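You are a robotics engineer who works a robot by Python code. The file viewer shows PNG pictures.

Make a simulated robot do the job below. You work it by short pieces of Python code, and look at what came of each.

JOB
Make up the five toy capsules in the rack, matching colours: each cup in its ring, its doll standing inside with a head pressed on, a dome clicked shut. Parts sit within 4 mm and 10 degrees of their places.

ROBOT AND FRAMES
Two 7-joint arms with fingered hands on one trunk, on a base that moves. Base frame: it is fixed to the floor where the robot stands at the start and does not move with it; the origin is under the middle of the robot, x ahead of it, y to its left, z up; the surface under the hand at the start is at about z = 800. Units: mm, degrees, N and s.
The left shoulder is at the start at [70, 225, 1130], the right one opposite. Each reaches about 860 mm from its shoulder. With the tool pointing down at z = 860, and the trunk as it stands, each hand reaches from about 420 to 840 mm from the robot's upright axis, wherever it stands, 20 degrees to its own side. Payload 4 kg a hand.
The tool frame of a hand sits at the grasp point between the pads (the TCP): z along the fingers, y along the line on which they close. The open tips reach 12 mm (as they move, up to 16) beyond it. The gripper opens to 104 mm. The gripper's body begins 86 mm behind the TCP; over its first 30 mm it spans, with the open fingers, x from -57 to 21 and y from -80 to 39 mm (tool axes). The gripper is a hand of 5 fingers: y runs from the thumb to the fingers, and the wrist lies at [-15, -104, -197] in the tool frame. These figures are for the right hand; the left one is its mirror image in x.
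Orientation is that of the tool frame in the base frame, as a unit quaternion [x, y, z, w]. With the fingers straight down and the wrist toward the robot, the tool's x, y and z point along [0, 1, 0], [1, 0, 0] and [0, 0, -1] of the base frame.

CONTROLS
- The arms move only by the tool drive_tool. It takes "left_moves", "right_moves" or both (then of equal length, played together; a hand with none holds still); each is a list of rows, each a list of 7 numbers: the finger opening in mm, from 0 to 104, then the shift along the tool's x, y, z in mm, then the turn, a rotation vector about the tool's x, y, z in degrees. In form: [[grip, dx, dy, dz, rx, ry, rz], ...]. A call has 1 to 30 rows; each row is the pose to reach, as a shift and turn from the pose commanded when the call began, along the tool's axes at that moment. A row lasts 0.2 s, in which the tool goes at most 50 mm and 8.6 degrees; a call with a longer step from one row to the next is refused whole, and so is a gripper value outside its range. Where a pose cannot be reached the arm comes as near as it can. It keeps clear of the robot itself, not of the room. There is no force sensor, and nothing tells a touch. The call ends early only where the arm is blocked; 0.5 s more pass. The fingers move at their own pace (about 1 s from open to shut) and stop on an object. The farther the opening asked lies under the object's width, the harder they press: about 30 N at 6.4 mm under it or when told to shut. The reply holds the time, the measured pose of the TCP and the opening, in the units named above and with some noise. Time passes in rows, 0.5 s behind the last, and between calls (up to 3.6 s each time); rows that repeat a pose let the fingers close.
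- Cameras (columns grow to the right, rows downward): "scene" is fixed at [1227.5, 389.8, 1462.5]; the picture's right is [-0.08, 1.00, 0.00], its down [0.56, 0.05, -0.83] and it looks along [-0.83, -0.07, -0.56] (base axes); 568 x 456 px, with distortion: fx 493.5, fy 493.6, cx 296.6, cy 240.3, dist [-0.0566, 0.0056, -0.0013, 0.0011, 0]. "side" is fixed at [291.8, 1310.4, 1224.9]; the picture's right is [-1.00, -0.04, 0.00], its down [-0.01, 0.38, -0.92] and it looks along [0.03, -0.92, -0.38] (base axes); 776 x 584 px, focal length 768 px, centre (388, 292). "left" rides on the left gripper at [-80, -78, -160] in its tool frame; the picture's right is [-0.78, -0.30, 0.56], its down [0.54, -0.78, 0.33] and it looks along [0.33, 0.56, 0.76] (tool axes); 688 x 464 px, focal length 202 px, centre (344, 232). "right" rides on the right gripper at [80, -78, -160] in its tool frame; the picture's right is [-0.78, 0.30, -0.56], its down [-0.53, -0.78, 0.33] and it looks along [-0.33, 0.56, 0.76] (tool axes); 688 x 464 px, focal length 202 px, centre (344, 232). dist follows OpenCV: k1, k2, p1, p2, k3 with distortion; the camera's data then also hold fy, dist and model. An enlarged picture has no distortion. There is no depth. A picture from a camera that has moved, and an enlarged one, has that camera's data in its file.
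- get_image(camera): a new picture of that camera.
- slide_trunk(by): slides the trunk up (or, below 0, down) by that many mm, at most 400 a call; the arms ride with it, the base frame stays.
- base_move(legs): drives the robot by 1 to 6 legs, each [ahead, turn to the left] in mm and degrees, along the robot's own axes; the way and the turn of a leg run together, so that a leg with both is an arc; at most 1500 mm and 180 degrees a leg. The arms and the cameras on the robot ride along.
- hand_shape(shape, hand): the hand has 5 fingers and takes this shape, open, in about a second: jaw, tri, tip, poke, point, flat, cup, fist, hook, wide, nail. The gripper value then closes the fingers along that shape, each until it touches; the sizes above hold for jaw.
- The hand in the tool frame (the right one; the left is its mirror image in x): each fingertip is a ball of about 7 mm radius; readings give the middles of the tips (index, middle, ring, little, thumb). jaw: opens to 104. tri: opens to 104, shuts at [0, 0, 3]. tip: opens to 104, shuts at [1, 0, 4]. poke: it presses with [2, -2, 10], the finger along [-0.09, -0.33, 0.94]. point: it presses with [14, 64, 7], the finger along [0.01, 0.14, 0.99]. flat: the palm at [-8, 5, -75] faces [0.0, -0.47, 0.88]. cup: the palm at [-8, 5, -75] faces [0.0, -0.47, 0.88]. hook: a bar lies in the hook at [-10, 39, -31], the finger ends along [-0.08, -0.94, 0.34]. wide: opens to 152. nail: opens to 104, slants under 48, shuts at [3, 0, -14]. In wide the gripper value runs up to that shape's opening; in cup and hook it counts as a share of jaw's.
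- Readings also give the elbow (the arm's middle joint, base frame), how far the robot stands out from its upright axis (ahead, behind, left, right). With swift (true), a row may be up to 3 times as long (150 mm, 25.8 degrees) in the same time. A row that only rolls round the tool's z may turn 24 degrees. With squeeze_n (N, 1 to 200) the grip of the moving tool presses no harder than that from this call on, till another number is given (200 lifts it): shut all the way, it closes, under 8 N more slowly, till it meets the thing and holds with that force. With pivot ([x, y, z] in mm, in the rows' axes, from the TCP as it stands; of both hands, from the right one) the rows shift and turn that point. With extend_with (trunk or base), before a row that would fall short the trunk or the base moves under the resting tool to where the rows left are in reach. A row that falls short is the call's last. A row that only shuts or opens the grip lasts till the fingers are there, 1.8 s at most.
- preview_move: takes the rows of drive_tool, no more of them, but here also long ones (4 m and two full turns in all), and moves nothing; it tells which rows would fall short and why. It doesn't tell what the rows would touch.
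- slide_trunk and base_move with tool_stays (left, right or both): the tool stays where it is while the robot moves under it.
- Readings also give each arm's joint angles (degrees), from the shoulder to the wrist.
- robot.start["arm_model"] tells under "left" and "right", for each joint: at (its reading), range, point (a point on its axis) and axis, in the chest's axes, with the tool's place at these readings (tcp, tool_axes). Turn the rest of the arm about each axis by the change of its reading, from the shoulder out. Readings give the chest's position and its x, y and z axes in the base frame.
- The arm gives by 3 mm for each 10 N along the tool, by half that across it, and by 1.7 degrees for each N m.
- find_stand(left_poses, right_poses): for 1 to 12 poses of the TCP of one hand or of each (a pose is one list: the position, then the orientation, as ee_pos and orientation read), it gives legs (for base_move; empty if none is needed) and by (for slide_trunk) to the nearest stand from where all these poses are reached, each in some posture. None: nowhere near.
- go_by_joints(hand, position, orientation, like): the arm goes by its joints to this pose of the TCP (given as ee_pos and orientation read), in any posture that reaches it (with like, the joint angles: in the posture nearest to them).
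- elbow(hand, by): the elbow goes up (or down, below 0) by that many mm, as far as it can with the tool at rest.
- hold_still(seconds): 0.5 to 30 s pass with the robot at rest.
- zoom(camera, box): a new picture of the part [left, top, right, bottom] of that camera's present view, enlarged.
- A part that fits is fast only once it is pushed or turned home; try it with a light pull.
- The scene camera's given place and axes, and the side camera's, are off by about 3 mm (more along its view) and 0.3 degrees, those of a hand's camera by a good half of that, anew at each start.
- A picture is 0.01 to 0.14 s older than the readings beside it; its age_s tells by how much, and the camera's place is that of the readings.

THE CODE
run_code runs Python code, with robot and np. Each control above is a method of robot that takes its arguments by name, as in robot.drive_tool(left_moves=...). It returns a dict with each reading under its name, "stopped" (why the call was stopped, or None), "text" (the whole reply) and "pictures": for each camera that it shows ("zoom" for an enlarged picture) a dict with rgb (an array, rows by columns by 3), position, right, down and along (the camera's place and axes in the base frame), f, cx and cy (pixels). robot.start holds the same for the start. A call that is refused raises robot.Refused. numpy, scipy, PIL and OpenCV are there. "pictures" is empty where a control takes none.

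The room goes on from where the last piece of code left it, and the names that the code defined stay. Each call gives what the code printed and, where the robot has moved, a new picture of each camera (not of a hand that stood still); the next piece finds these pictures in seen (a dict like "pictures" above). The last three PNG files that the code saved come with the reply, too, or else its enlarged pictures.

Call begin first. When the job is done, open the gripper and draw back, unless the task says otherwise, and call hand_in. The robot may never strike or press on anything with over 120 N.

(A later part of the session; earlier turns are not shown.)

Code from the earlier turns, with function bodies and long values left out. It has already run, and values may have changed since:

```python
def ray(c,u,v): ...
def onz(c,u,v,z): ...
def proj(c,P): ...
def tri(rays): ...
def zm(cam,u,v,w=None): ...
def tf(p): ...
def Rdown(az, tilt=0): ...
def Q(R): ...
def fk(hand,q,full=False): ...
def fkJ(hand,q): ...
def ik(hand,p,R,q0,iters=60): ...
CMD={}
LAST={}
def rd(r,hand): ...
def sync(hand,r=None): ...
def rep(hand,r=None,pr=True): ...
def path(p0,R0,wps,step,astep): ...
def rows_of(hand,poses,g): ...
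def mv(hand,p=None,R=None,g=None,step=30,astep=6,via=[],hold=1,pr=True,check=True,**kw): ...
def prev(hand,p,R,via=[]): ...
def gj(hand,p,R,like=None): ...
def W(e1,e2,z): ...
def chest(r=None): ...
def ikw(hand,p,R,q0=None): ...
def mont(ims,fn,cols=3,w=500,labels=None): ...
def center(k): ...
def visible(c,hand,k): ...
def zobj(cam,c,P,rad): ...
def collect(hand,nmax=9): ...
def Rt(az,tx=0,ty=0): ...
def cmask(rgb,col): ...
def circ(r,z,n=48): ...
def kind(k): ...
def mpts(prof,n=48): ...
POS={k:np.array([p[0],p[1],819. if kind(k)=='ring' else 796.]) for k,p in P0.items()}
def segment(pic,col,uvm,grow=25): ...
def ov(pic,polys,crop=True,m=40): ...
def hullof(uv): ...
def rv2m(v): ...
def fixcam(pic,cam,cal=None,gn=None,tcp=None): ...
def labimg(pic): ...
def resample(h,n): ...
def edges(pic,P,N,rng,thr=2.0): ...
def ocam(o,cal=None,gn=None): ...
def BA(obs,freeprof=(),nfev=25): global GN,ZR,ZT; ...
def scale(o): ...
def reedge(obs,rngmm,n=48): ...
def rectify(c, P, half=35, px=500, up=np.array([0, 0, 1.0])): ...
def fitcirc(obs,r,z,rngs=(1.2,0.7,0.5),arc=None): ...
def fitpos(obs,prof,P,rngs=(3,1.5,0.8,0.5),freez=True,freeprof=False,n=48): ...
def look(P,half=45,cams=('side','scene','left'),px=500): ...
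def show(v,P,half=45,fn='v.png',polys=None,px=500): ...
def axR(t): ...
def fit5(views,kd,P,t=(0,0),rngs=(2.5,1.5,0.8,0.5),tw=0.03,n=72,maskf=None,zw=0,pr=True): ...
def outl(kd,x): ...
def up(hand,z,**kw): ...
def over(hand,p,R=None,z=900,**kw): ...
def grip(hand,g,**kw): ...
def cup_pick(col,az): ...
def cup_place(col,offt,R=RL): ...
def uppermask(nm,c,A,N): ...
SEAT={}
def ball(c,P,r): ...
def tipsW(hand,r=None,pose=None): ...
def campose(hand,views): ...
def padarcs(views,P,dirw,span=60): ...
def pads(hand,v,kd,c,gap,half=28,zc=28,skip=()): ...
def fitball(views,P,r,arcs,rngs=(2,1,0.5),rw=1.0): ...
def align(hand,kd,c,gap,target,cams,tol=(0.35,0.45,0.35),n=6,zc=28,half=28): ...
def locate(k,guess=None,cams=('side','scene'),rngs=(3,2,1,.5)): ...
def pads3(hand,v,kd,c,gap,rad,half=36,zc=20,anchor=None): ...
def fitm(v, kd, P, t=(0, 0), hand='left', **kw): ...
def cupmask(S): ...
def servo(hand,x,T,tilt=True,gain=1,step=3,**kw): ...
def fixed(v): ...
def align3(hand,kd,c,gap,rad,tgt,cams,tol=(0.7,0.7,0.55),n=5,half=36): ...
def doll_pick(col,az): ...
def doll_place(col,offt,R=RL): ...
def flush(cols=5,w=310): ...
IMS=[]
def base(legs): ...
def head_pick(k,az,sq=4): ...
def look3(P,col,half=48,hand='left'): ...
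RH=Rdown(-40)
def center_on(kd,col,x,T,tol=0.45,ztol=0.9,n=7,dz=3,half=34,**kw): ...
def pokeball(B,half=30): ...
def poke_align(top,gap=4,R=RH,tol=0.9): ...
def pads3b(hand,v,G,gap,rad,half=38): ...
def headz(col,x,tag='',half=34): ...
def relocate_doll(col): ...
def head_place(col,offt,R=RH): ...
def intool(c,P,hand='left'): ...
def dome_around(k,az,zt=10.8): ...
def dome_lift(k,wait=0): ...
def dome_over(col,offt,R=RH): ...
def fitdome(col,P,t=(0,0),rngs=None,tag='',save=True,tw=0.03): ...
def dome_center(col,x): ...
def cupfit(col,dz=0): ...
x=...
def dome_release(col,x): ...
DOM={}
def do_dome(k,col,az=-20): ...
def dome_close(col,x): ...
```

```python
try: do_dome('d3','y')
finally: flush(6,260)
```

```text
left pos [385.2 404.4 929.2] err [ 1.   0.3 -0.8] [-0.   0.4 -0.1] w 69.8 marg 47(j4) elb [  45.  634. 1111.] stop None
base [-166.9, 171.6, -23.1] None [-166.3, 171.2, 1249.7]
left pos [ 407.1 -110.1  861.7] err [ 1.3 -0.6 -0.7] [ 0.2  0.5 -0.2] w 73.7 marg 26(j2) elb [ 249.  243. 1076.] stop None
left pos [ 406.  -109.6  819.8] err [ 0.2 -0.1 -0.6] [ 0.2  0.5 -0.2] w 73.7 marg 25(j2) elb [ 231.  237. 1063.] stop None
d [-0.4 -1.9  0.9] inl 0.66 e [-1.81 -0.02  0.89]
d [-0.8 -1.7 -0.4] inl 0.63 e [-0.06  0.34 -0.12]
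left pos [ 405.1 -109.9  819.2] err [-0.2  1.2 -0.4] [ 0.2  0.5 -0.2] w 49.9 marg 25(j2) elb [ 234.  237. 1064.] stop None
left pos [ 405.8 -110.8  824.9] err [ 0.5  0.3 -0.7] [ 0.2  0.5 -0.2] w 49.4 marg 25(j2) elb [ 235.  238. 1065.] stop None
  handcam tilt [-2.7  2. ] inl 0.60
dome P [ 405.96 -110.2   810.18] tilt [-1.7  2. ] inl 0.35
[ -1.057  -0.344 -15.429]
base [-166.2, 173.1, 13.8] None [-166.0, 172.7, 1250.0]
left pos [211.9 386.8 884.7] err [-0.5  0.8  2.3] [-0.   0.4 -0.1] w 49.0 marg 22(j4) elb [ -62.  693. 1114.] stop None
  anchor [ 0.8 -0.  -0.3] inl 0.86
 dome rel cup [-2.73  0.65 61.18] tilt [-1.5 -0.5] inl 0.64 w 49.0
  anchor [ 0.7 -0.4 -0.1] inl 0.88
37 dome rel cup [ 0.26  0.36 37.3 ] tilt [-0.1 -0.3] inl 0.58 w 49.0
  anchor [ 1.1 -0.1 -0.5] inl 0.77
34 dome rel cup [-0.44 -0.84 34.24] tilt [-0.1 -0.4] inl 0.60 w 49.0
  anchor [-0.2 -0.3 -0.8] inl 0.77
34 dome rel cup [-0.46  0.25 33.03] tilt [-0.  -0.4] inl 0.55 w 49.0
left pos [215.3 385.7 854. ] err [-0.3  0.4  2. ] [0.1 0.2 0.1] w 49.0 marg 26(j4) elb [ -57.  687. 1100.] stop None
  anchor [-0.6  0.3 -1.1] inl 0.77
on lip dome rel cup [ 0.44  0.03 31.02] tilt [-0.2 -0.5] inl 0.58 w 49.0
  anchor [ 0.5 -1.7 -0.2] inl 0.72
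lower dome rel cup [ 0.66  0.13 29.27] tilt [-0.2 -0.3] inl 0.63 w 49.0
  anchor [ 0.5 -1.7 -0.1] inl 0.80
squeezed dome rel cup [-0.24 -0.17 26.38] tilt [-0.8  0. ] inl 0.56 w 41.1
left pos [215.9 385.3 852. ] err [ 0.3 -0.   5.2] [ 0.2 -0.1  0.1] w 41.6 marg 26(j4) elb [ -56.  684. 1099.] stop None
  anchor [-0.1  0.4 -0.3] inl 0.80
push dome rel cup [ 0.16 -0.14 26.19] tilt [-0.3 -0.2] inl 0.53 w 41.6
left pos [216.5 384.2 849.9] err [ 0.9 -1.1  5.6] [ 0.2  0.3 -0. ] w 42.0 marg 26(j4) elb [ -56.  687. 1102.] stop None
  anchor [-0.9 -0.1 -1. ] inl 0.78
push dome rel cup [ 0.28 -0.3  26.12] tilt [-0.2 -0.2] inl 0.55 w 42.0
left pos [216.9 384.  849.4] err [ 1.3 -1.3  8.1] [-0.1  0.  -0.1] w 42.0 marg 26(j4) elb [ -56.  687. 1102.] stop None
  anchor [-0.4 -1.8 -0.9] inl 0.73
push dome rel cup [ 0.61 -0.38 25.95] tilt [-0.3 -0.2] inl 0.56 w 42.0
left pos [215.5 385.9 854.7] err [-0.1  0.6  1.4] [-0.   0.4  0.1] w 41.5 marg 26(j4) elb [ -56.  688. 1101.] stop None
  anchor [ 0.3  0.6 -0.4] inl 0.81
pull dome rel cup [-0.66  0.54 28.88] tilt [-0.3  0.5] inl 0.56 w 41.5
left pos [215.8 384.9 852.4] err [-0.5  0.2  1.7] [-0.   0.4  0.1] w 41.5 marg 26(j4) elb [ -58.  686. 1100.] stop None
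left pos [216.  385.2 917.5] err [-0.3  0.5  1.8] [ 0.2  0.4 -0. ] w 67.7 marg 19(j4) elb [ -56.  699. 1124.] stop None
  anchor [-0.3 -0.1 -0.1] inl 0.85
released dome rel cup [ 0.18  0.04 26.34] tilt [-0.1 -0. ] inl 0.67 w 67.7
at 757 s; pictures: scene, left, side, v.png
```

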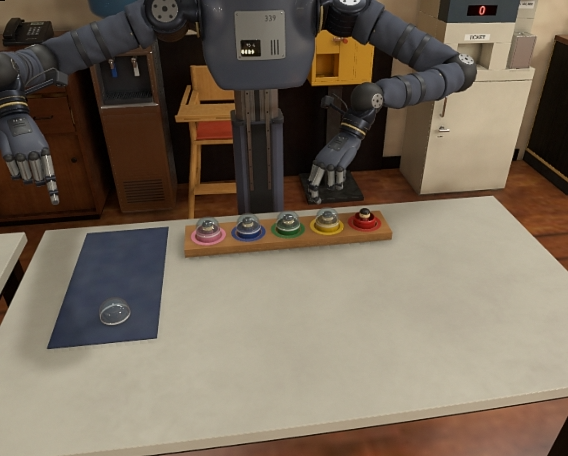

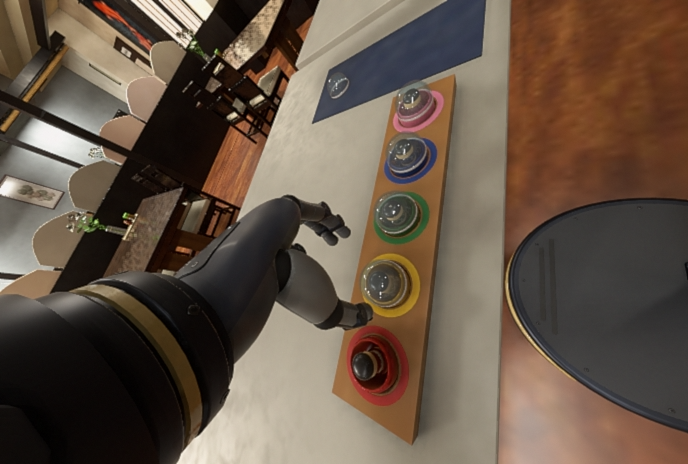

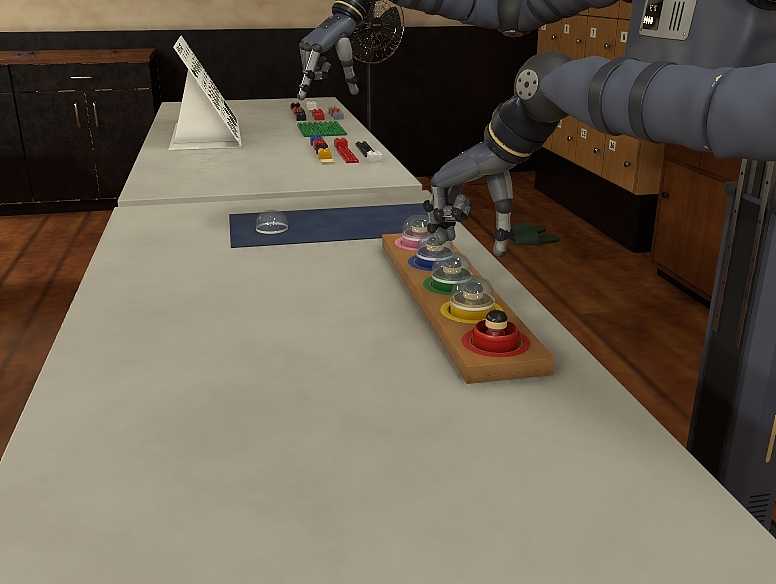

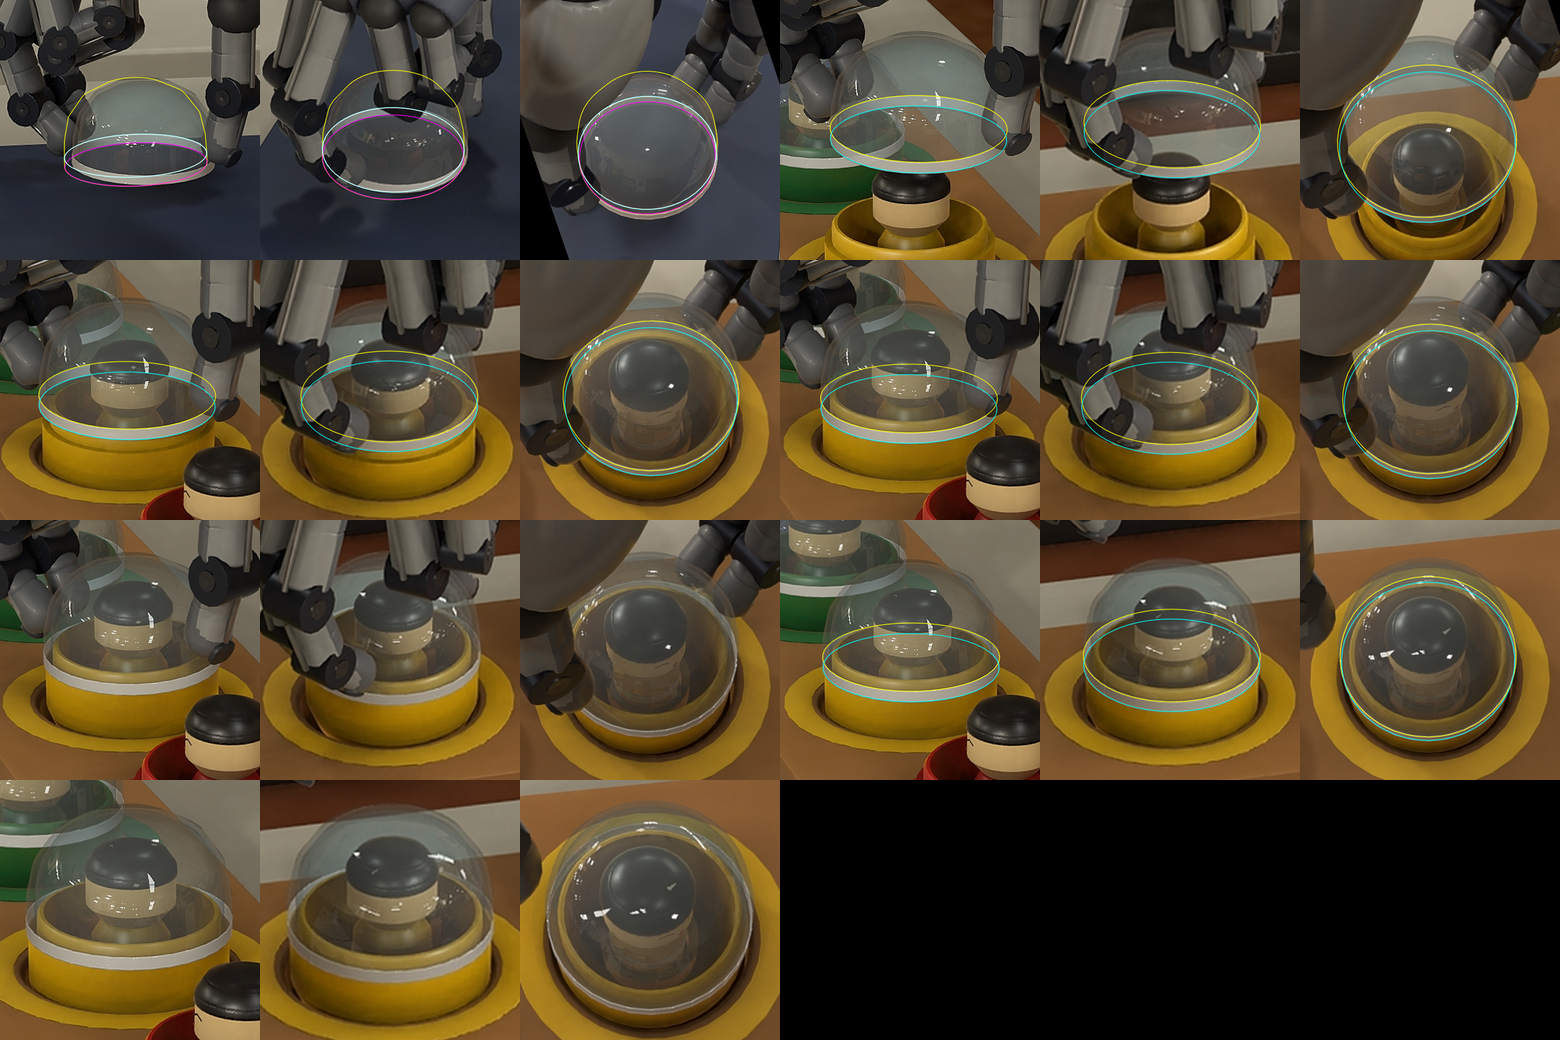

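```python
try: do_dome('d5','r')
finally: flush(6,260)
```

```text
left pos [384.1 404.6 931.2] err [-0.1  0.5  1.2] [-0.1  0.2  0. ] w 67.7 marg 47(j4) elb [  42.  631. 1114.] stop None
base [-163.3, 171.7, -22.3] None [-165.3, 172.4, 1250.1]
left pos [544.9 -16.8 861.9] err [-0.1  0.9 -0.3] [-0.2  0.1  0. ] w 71.1 marg 34(j2) elb [ 272.  285. 1103.] stop None
left pos [543.7 -16.8 820.9] err [-1.3  0.9  0.7] [-0.2  0.1  0. ] w 71.1 marg 31(j2) elb [ 260.  266. 1089.] stop None
d [-0.8 -1.3  0.2] inl 0.65 e [-1.31  1.09  2.35]
d [-1.2 -1.   0.5] inl 0.63 e [-0.26  0.77 -0.05]
left pos [544.6 -17.7 819.1] err [-0.9  1.5  1.1] [-0.2  0.1  0. ] w 51.1 marg 30(j2) elb [ 264.  264. 1093.] stop None
left pos [544.9 -18.8 825.2] err [-0.6  0.4  1.2] [-0.2  0.1  0. ] w 50.2 marg 31(j2) elb [ 257.  267. 1093.] stop None
  handcam tilt [-1.  -0.9] inl 0.62
dome P [544.99 -18.61 809.84] tilt [-0.6 -1.2] inl 0.69
[ -0.347   0.693 -14.214]
base [-164.9, 173.8, 15.1] None [-166.6, 171.0, 1250.5]
left pos [190.4 476.7 878.4] err [-1.8  0.3 -2.8] [-0.2 -0.1 -0.2] w 49.3 marg 25(j4) elb [-131.  720. 1152.] stop None
  anchor [-0.6 -1.3  0.3] inl 0.84
 dome rel cup [ 0.02 -0.97 54.69] tilt [-1.2 -0.7] inl 0.63 w 49.3
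  anchor [-0.6  0.1 -0.2] inl 0.82
37 dome rel cup [-0.77  0.07 37.9 ] tilt [-0.3  0. ] inl 0.62 w 49.3
  anchor [-0.1 -0.3 -0.2] inl 0.82
34 dome rel cup [ 1.09  0.13 35.35] tilt [-0.2 -0.3] inl 0.60 w 49.3
  anchor [-0.5 -0.3  0.8] inl 0.71
34 dome rel cup [ 0.22 -0.15 33.89] tilt [-0.2  0.1] inl 0.60 w 49.3
left pos [191.3 477.1 854.5] err [-0.7  0.2 -0.4] [-0.4 -0.2 -0. ] w 49.3 marg 28(j4) elb [-124.  720. 1147.] stop None
  anchor [-0.3 -0.   0.1] inl 0.71
on lip dome rel cup [ 0.12  0.16 29.69] tilt [-0.3  0.1] inl 0.59 w 49.3
  anchor [-0.2 -0.   0. ] inl 0.69
lower dome rel cup [ 0.19  0.12 29.57] tilt [-0.3  0.2] inl 0.56 w 49.3
  anchor [-0.3 -0.   0.1] inl 0.64
squeezed dome rel cup [ 0.12  0.16 27.94] tilt [-1.  -1.3] inl 0.58 w 44.1
left pos [191.6 477.6 851.4] err [-0.4  0.7  0.6] [-0.4 -0.2 -0. ] w 44.1 marg 28(j4) elb [-123.  719. 1147.] stop None
  anchor [-0.6 -0.4 -0.7] inl 0.71
push dome rel cup [ 0.1   0.29 26.5 ] tilt [-1.2 -1. ] inl 0.59 w 44.1
left pos [192.  477.1 850.9] err [-0.   0.2  2.6] [-0.2 -0.3 -0.1] w 44.6 marg 28(j4) elb [-123.  718. 1145.] stop None
  anchor [-0.4  1.5 -0.8] inl 0.70
push dome rel cup [ 0.32  0.25 26.21] tilt [-0.8 -1. ] inl 0.58 w 44.6
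left pos [192.  477.4 851.4] err [-0.   0.5  6.1] [-0.2 -0.3 -0.1] w 44.8 marg 29(j4) elb [-125.  720. 1146.] stop None
  anchor [-0.7  0.9 -0.3] inl 0.73
push dome rel cup [ 0.46  0.29 25.9 ] tilt [-0.6 -1.1] inl 0.59 w 44.8
left pos [190.1 476.7 856.6] err [-1.9 -0.2 -0.7] [-0.1 -0.2 -0.1] w 44.6 marg 28(j4) elb [-122.  720. 1147.] stop None
  anchor [ 0.   0.6 -0.2] inl 0.68
pull dome rel cup [-0.41 -0.27 30.2 ] tilt [-1.5 -0.5] inl 0.56 w 44.6
left pos [192.  476.9 853.3] err [-0.1 -0.9 -0.1] [-0.1 -0.  -0.1] w 44.6 marg 28(j4) elb [-125.  717. 1141.] stop None
left pos [192.6 478.3 917.1] err [ 0.5  0.5 -1.3] [-0.4 -0.  -0.1] w 69.4 marg 22(j4) elb [-134.  728. 1170.] stop None
  anchor [0.1 0.3 0.9] inl 0.87
released dome rel cup [ 0.68  0.57 26.27] tilt [-0.   0.1] inl 0.64 w 69.4
at 796 s; pictures: scene, right, left, side, v.png
```

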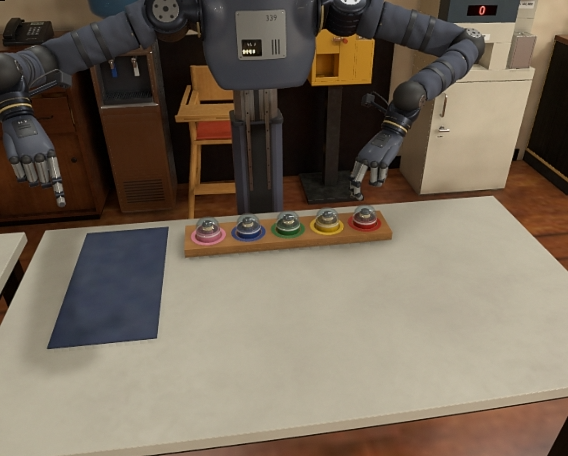

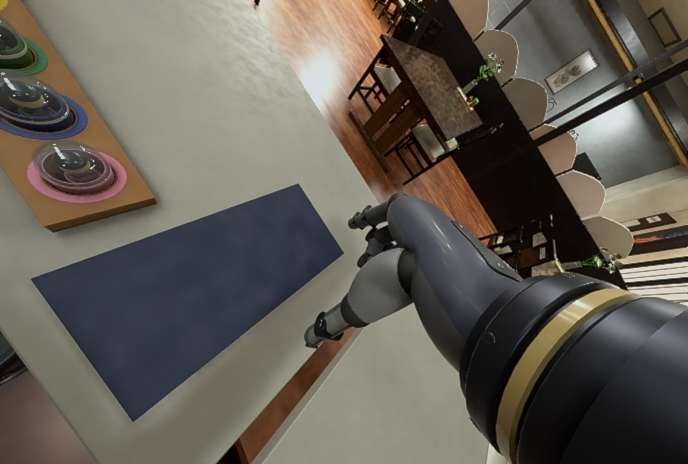

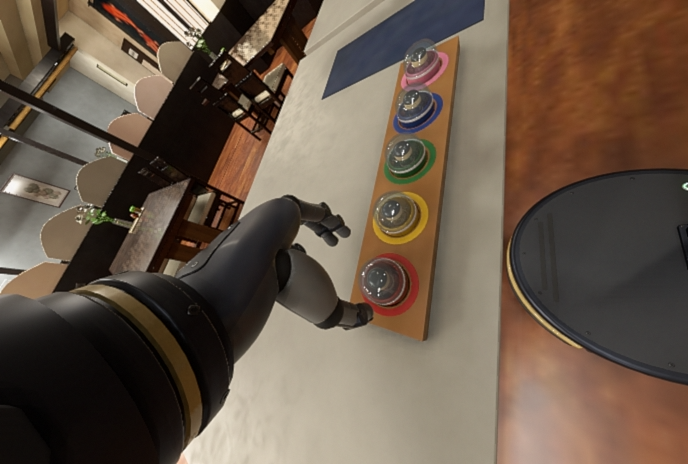

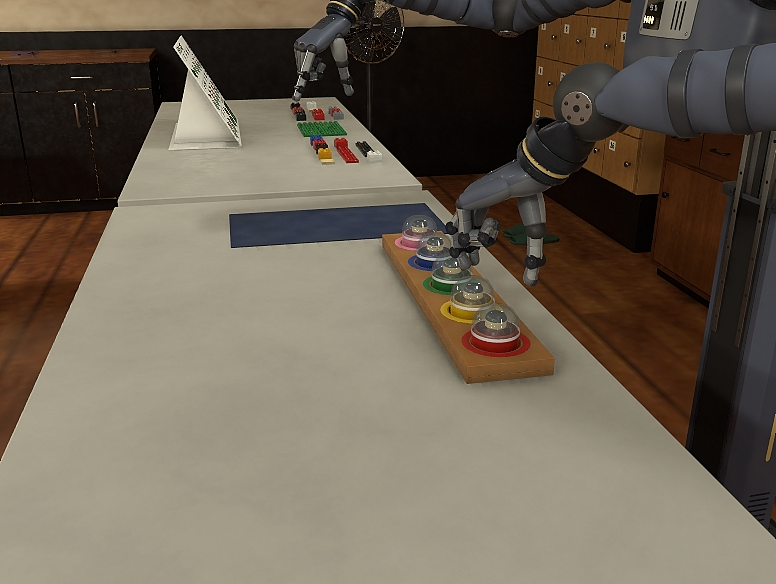

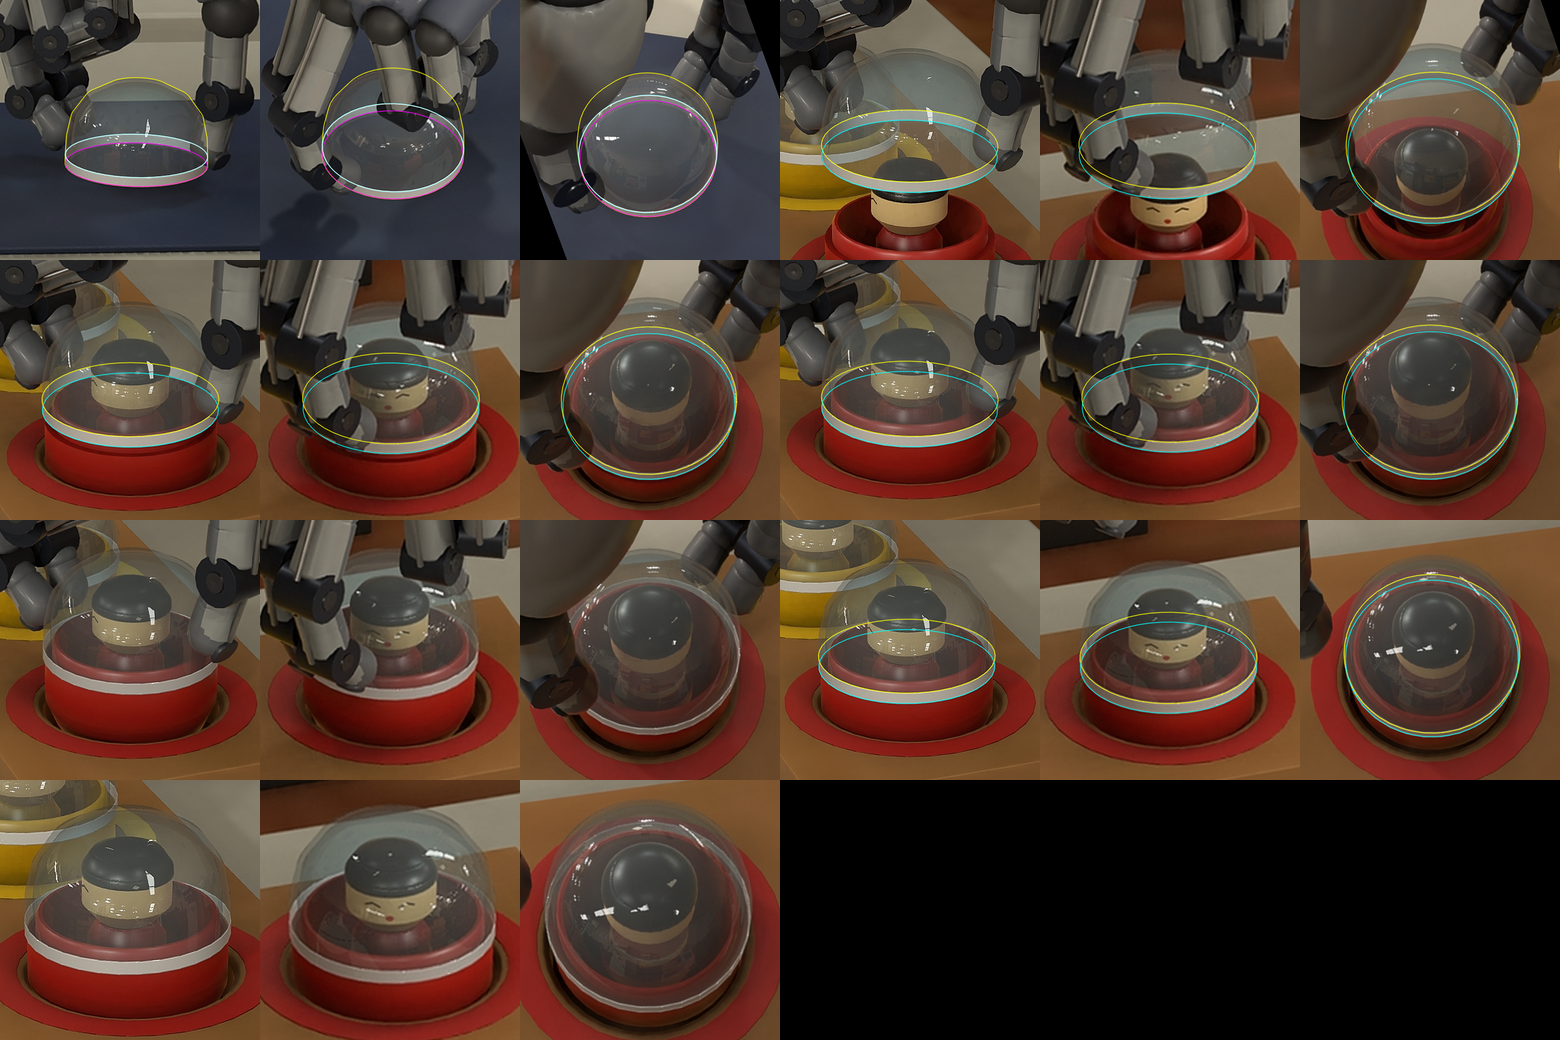

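```python
try:
    col='b';S=SEAT[col]
    over('left',np.r_[S[:2],920],RH,z=920,step=20,hold=2)
    x,inl=fitdome(col,S+[0,0,26.3],tag='blue',save=False)
    c=x[:3].copy();R=RH;tgt=np.array([0.2,2.6,13.1]);g0=c-R@tgt
    mv('left',g0+[0,0,40],R,g=70,step=8,hold=2)
    v=look(c+[0,0,12],48,('left',));xx,inl=fit5(v,'dome',c,tw=30,rngs=(3.5,2,1,.5),pr=False);e=intool(v['left'],xx[:3])-tgt;print(e.round(1),inl)
    mv('left',g0+[0,0,4],step=5,hold=2)
    for i in range(5):
        v=look(c+[0,0,12],48,('left',));xx,inl=fit5(v,'dome',c,tw=30,rngs=(3.5,2,1,.5),pr=False);e=intool(v['left'],xx[:3])-tgt;print('d',(xx[:3]-c).round(1),'inl %.2f'%inl,'e',e.round(2))
        assert inl>0.35 and np.abs(e).max()<8
        if (np.abs(e)<[1,1,0.8]).all(): break
        mv('left',CMD['left'][0]+R@e*0.9,step=2,pr=False)
    v.update(look(c+[0,0,12],60,('side','scene')))
    IMS.extend(show(v,c+[0,0,10],56))
finally: flush(3,450)
```

```text
left pos [255.5 201.3 920.3] err [-2.2  0.2  0.3] [-0.4 -0.  -0.1] w 69.4 marg 32(j4) elb [  65.  566. 1067.] stop None
  anchor [-0.1 -0.  -0.4] inl 0.85
blue dome rel cup [-0.08  0.4  26.25] tilt [0.1 0.3] inl 0.58 w 69.4
left pos [254.7 203.4 889.3] err [-0.8  0.4  1. ] [-0.4 -0.  -0.1] w 69.5 marg 34(j4) elb [  57.  566. 1056.] stop None
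[ 0.1  1.4 37.8] 0.5172413793103449
left pos [256.  203.4 853.8] err [0.5 0.4 1.5] [-0.4 -0.  -0.1] w 69.5 marg 38(j4) elb [  46.  561. 1043.] stop None
d [-0.9  0.1  0.6] inl 0.66 e [-0.68  0.75  2.47]
d [-1.8 -0.1 -0.2] inl 0.62 e [ 0.17 -0.27  1.24]
d [-0.5 -0.1  1.1] inl 0.63 e [0.3  0.98 0.27]
at 804 s; pictures: scene, left, side, v.png
```

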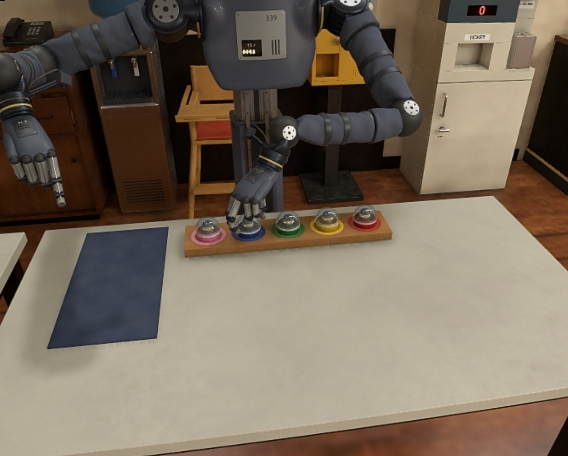

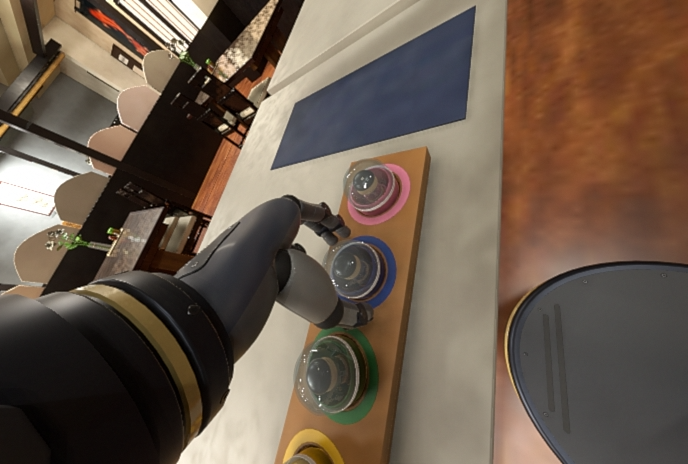

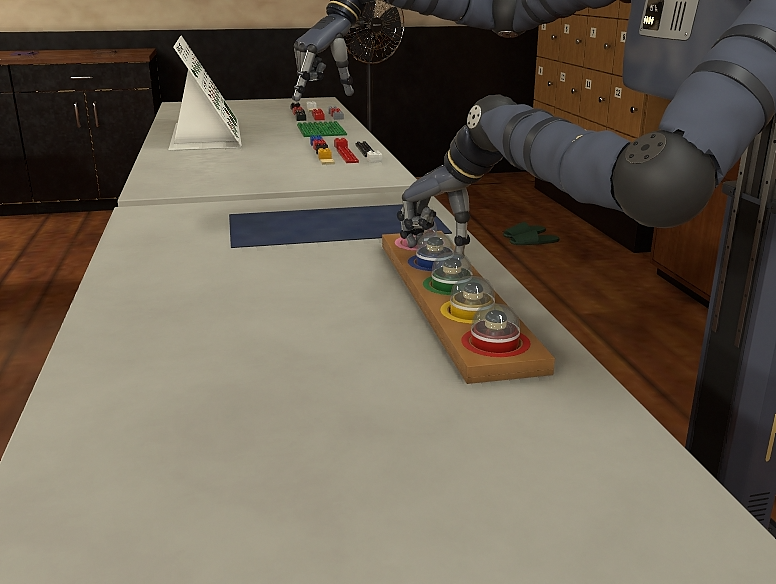

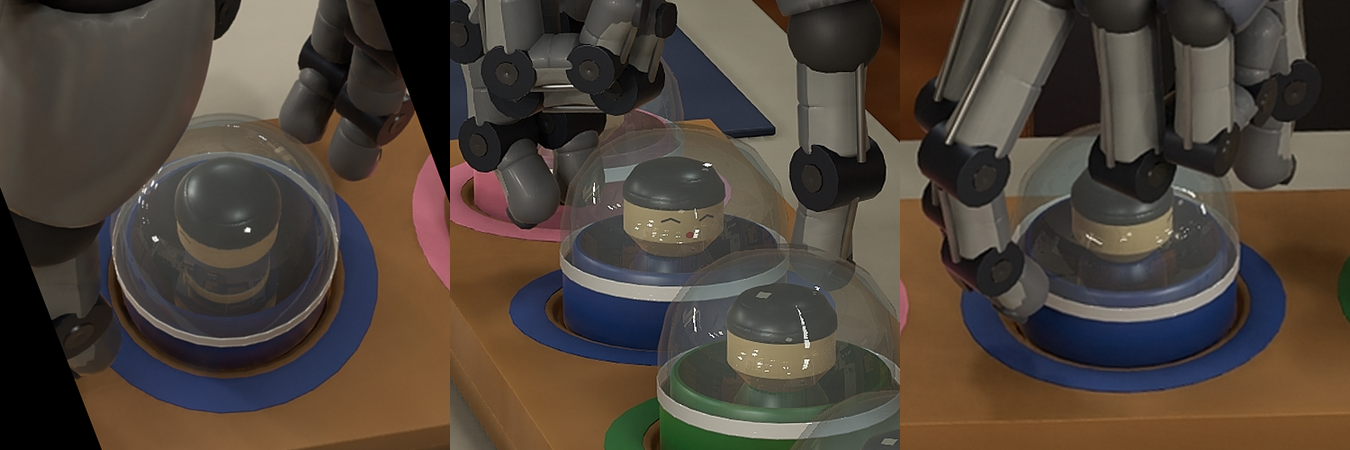

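```python
try:
    grip('left',0,squeeze_n=6);LAST['r']=robot.hold_still(seconds=1)
    x,inl=fitdome('b',S+[0,0,26.3],tag='gripped',save=False);IMS.extend(show(LAST['v'],S+[0,0,30],42))
    mv('left',CMD['left'][0]+[0,0,4.5],step=1.5,hold=2)
    x,inl=fitdome('b',x[:3]+[0,0,4],x[3:],tag='pull',save=False);IMS.extend(show(LAST['v'],S+[0,0,30],42))
finally: flush(3,450)
```

```text
left pos [254.3 203.8 849.9] err [-1.2  1.4  0.9] [-0.4 -0.  -0.1] w 51.3 marg 38(j4) elb [  44.  561. 1042.] stop None
  anchor [-0.2 -0.   0.4] inl 0.73
gripped dome rel cup [-0.44  0.72 26.83] tilt [-1.4 -1.5] inl 0.52 w 51.1
left pos [255.5 203.4 852.9] err [ 0.   1.  -0.6] [-0.4 -0.  -0.1] w 49.0 marg 37(j4) elb [  46.  561. 1040.] stop None
  anchor [-0.5  0.5 -0.6] inl 0.71
pull dome rel cup [-0.88  1.58 28.15] tilt [-3.4 -3.8] inl 0.57 w 49.0
at 808 s; pictures: scene, left, side, v.png
```

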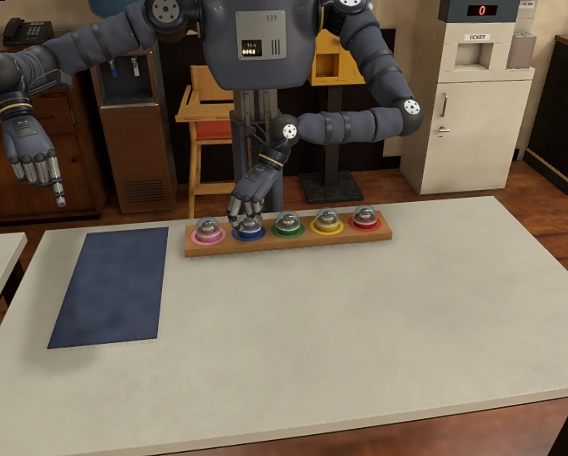

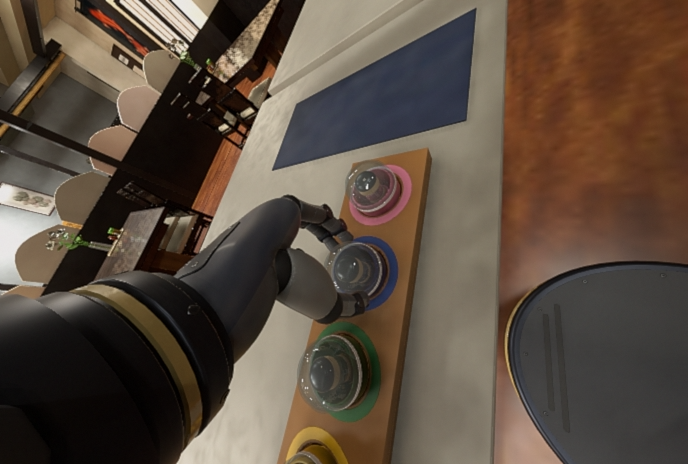

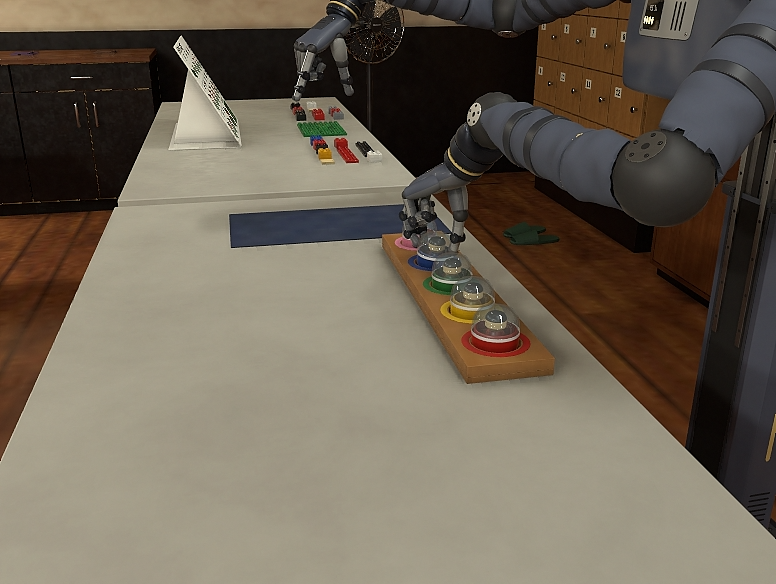

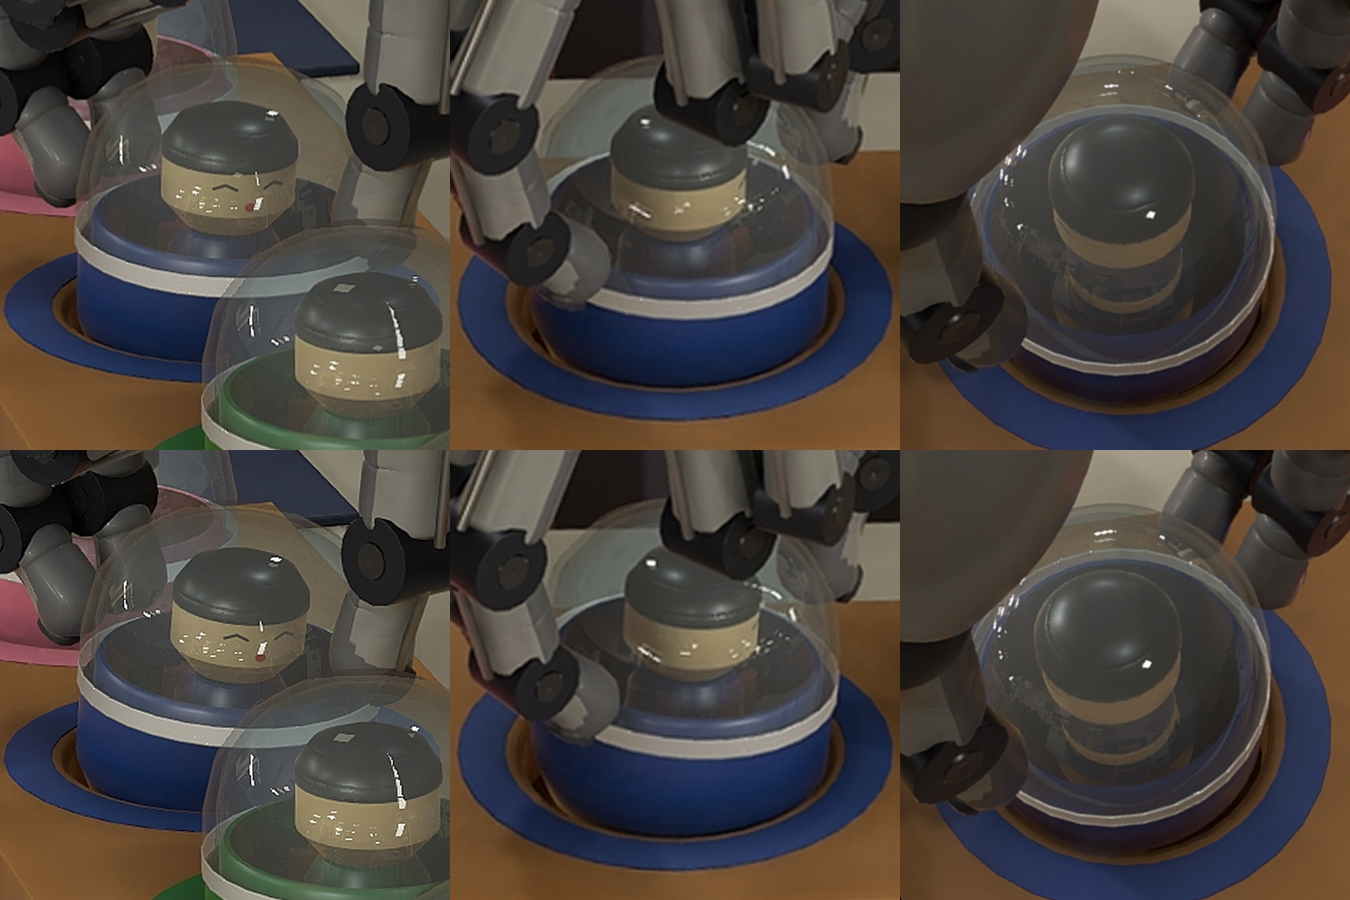

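```python
try:
    mv('left',CMD['left'][0]+[0.3,-0.6,-4.5],step=1,hold=2)
    grip('left',0,squeeze_n=3,pr=False);grip('left',68,pr=False)
    p,Rr=CMD['left'];mv('left',p+[0,0,25],step=5,pr=False);mv('left',p+[0,0,70],RH,step=10,astep=4)
    FIN={}
    for col in 'bpgyr':
        S=SEAT[col]
        mv('left',np.r_[S[:2],922],RH,step=20,hold=2,pr=False)
        x,inl=fitdome(col,S+[0,0,26.3],tag=col,save=False);v=LAST['v'];FIN[col]=(x,v)
        print('   dome rel ring xy',(x[:2]-POS['ring_'+col][:2]).round(2))
        try:
            xh,ih=fit5(v,'head',np.r_[x[:2],S[2]+30.2],rngs=(2,1.2,.7,.5),pr=False)
            print('   head rel dome',(xh[:2]-x[:2]).round(2),'z',round(xh[2]-S[2],2),'tilt',xh[3:].round(1),'inl %.2f'%ih)
        except Exception as e: print('head fit',e)
        IMS.extend(show(v,S+[0,0,32],42))
finally: flush(6,260)
```

```text
left pos [254.  202.3 852.5] err [-1.8  0.5  3.5] [-0.3 -0.1 -0.1] w 48.1 marg 38(j4) elb [  47.  559. 1043.] stop None
left pos [256.  203.7 918.5] err [ 0.2  1.9 -0.5] [-0.5 -0.1 -0. ] w 68.7 marg 31(j4) elb [  66.  565. 1065.] stop None
  anchor [-0.3 -1.5 -1.1] inl 0.88
b dome rel cup [-0.22  0.08 26.32] tilt [-0.1 -0.1] inl 0.62 w 68.7
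   dome rel ring xy [-0.79 -0.06]
   head rel dome [-0.64  0.27] z 30.45 tilt [ 0.6 -0.4] inl 0.68
  anchor [1.3 1.3 0.8] inl 0.84
p dome rel cup [ 0.09 -0.27 26.35] tilt [ 0. -0.] inl 0.62 w 68.7
   dome rel ring xy [0.33 0.71]
   head rel dome [0.37 0.77] z 30.19 tilt [ 2.  -1.9] inl 0.65
  anchor [ 1.4 -0.9  0.1] inl 0.85
g dome rel cup [-0.27 -0.33 26.3 ] tilt [0.  0.1] inl 0.60 w 68.7
   dome rel ring xy [-0.04  0.42]
   head rel dome [-0.    0.58] z 29.97 tilt [-0.1 -0.1] inl 0.67
  anchor [-0.7  0.9 -0.7] inl 0.87
y dome rel cup [ 0.19  0.08 26.37] tilt [-0.   0.1] inl 0.67 w 68.7
   dome rel ring xy [-0.33  0.59]
   head rel dome [-0.22  0.79] z 29.98 tilt [ 1.1 -1. ] inl 0.71
  anchor [ 0.3 -0.1 -0.3] inl 0.82
r dome rel cup [ 0.68  0.57 26.24] tilt [-0. -0.] inl 0.62 w 68.7
   dome rel ring xy [ 0.96 -0.57]
   head rel dome [ 0.4  -0.23] z 30.09 tilt [ 0.7 -1.6] inl 0.72
at 823 s; pictures: scene, left, side, v.png
```

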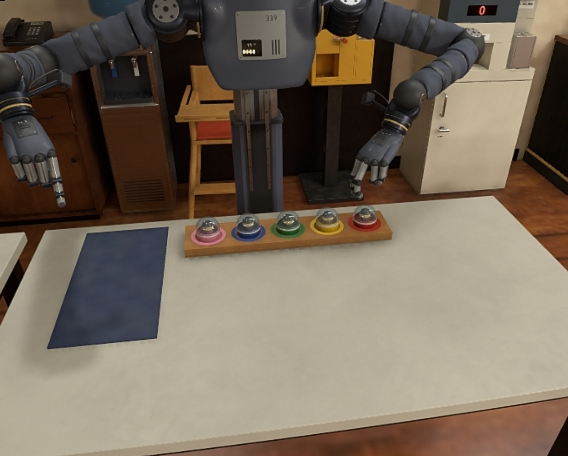

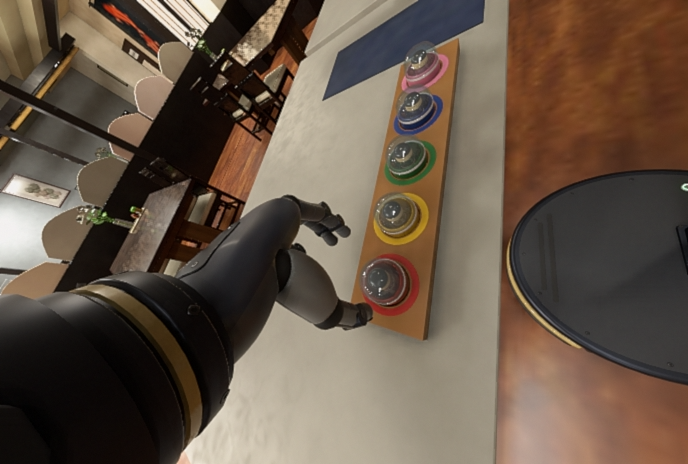

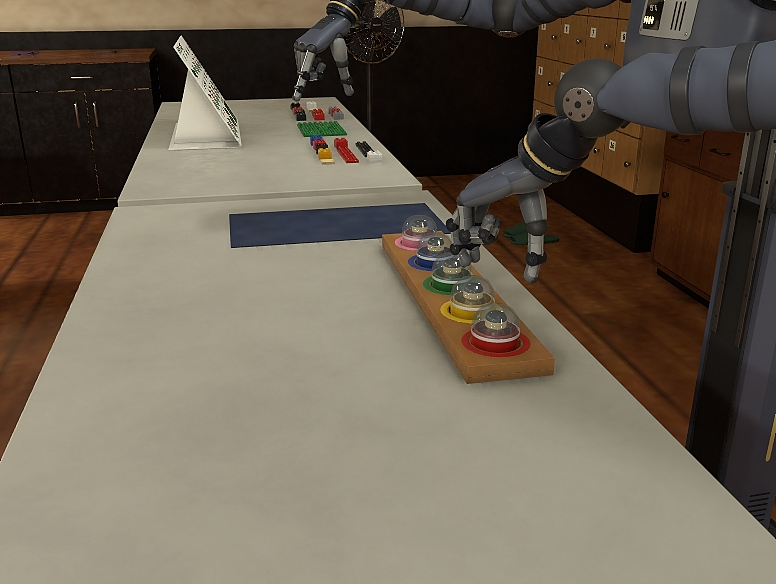

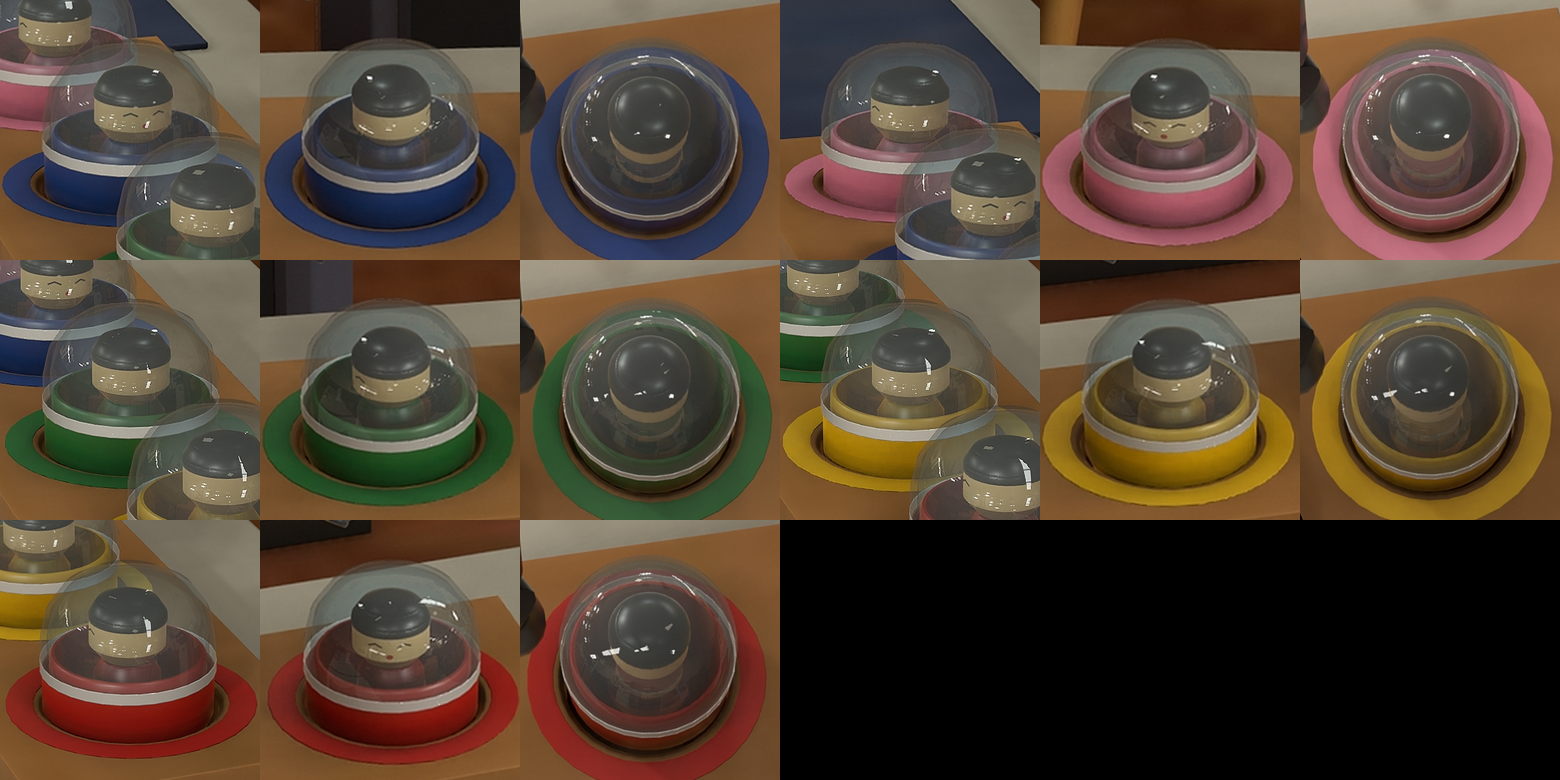

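```python
p=CMD['left'][0]
mv('left',p+[0,0,50],step=15,pr=False)
print(prev('left',np.array([230,640,1040.]),Rdown(0))[:200])
mv('left',[230,640,1040],Rdown(0),g=104,step=25,hold=3)
r=robot.hold_still(seconds=3)
print({k:r[k] for k in r if 'pos' in k or 'width' in k})
z=robot.zoom(camera='scene',box=[175,185,405,275])
z2=robot.zoom(camera='side',box=[370,200,570,390])
```

```text
every row is in reach
left fingertips at the last pose, as now bent (base frame): [[270.0, 632.0, 1034.0], [270.0, 650.0, 1034.0], [222.0, 667.0, 1093.0], [221.0, 679.0, 1100.0], [187.0, 641.0, 1035.0
left pos [ 228.3  642.4 1037.9] err [-1.7  2.4 -2.1] [-0.2 -0.2 -0.1] w 101.0 marg 29(j4) elb [-178.  738. 1227.] stop None
{'left_ee_pos': [228.3, 642.3, 1037.9], 'left_width': 101.0, 'right_ee_pos': [458.0, -129.8, 1028.8], 'right_width': 104.1, 'chest position': [-167.1, 172.3, 1255.7]}
at 829 s; pictures: scene, left, side, 1958_zoom.png, 1959_zoom.png
```

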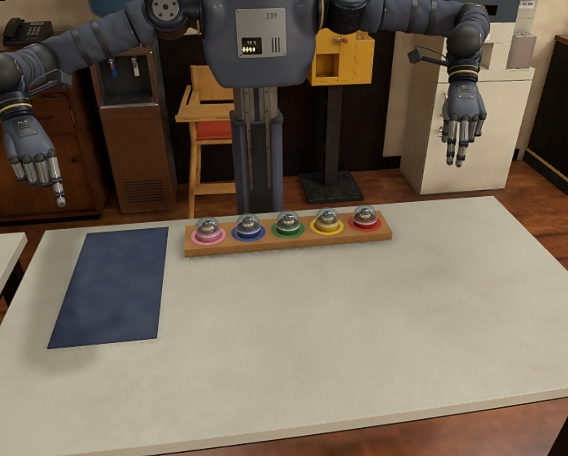

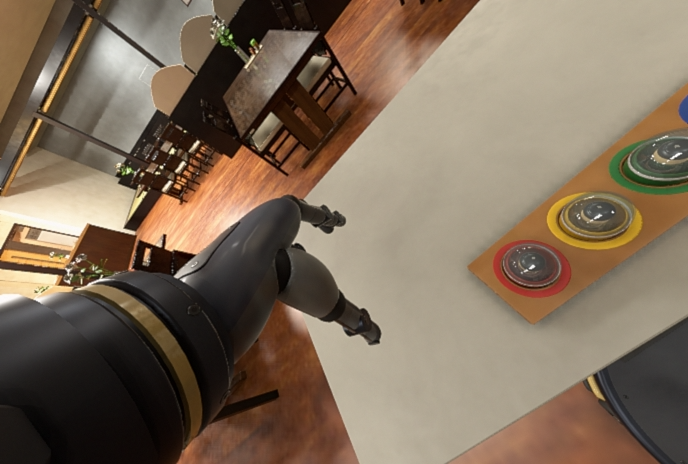

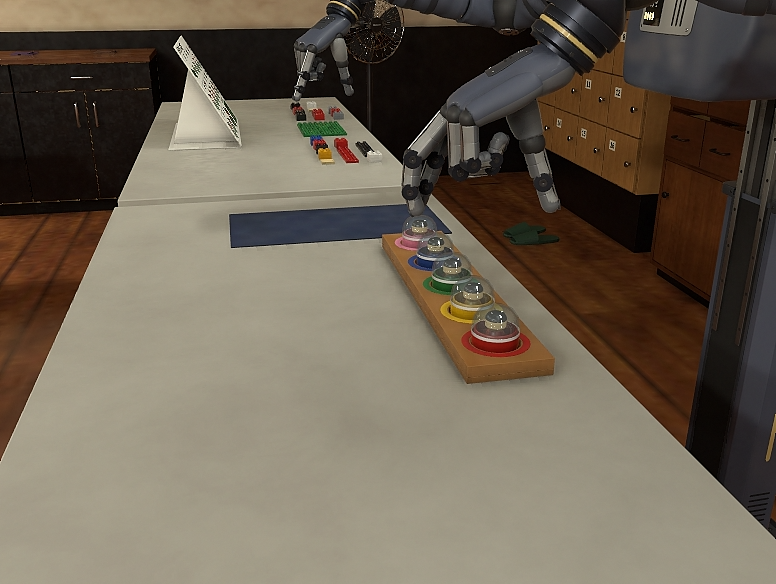

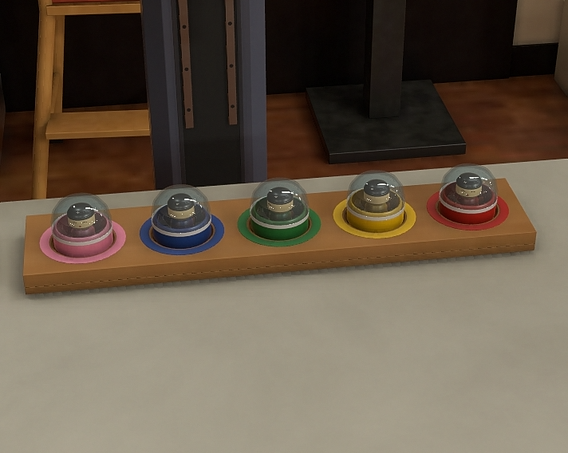

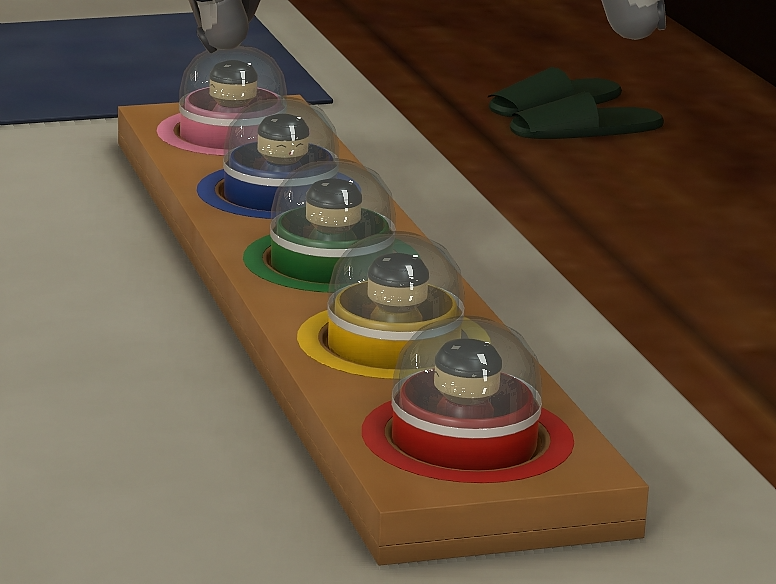

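Request:
hand_in()

```text
Handed in.
```

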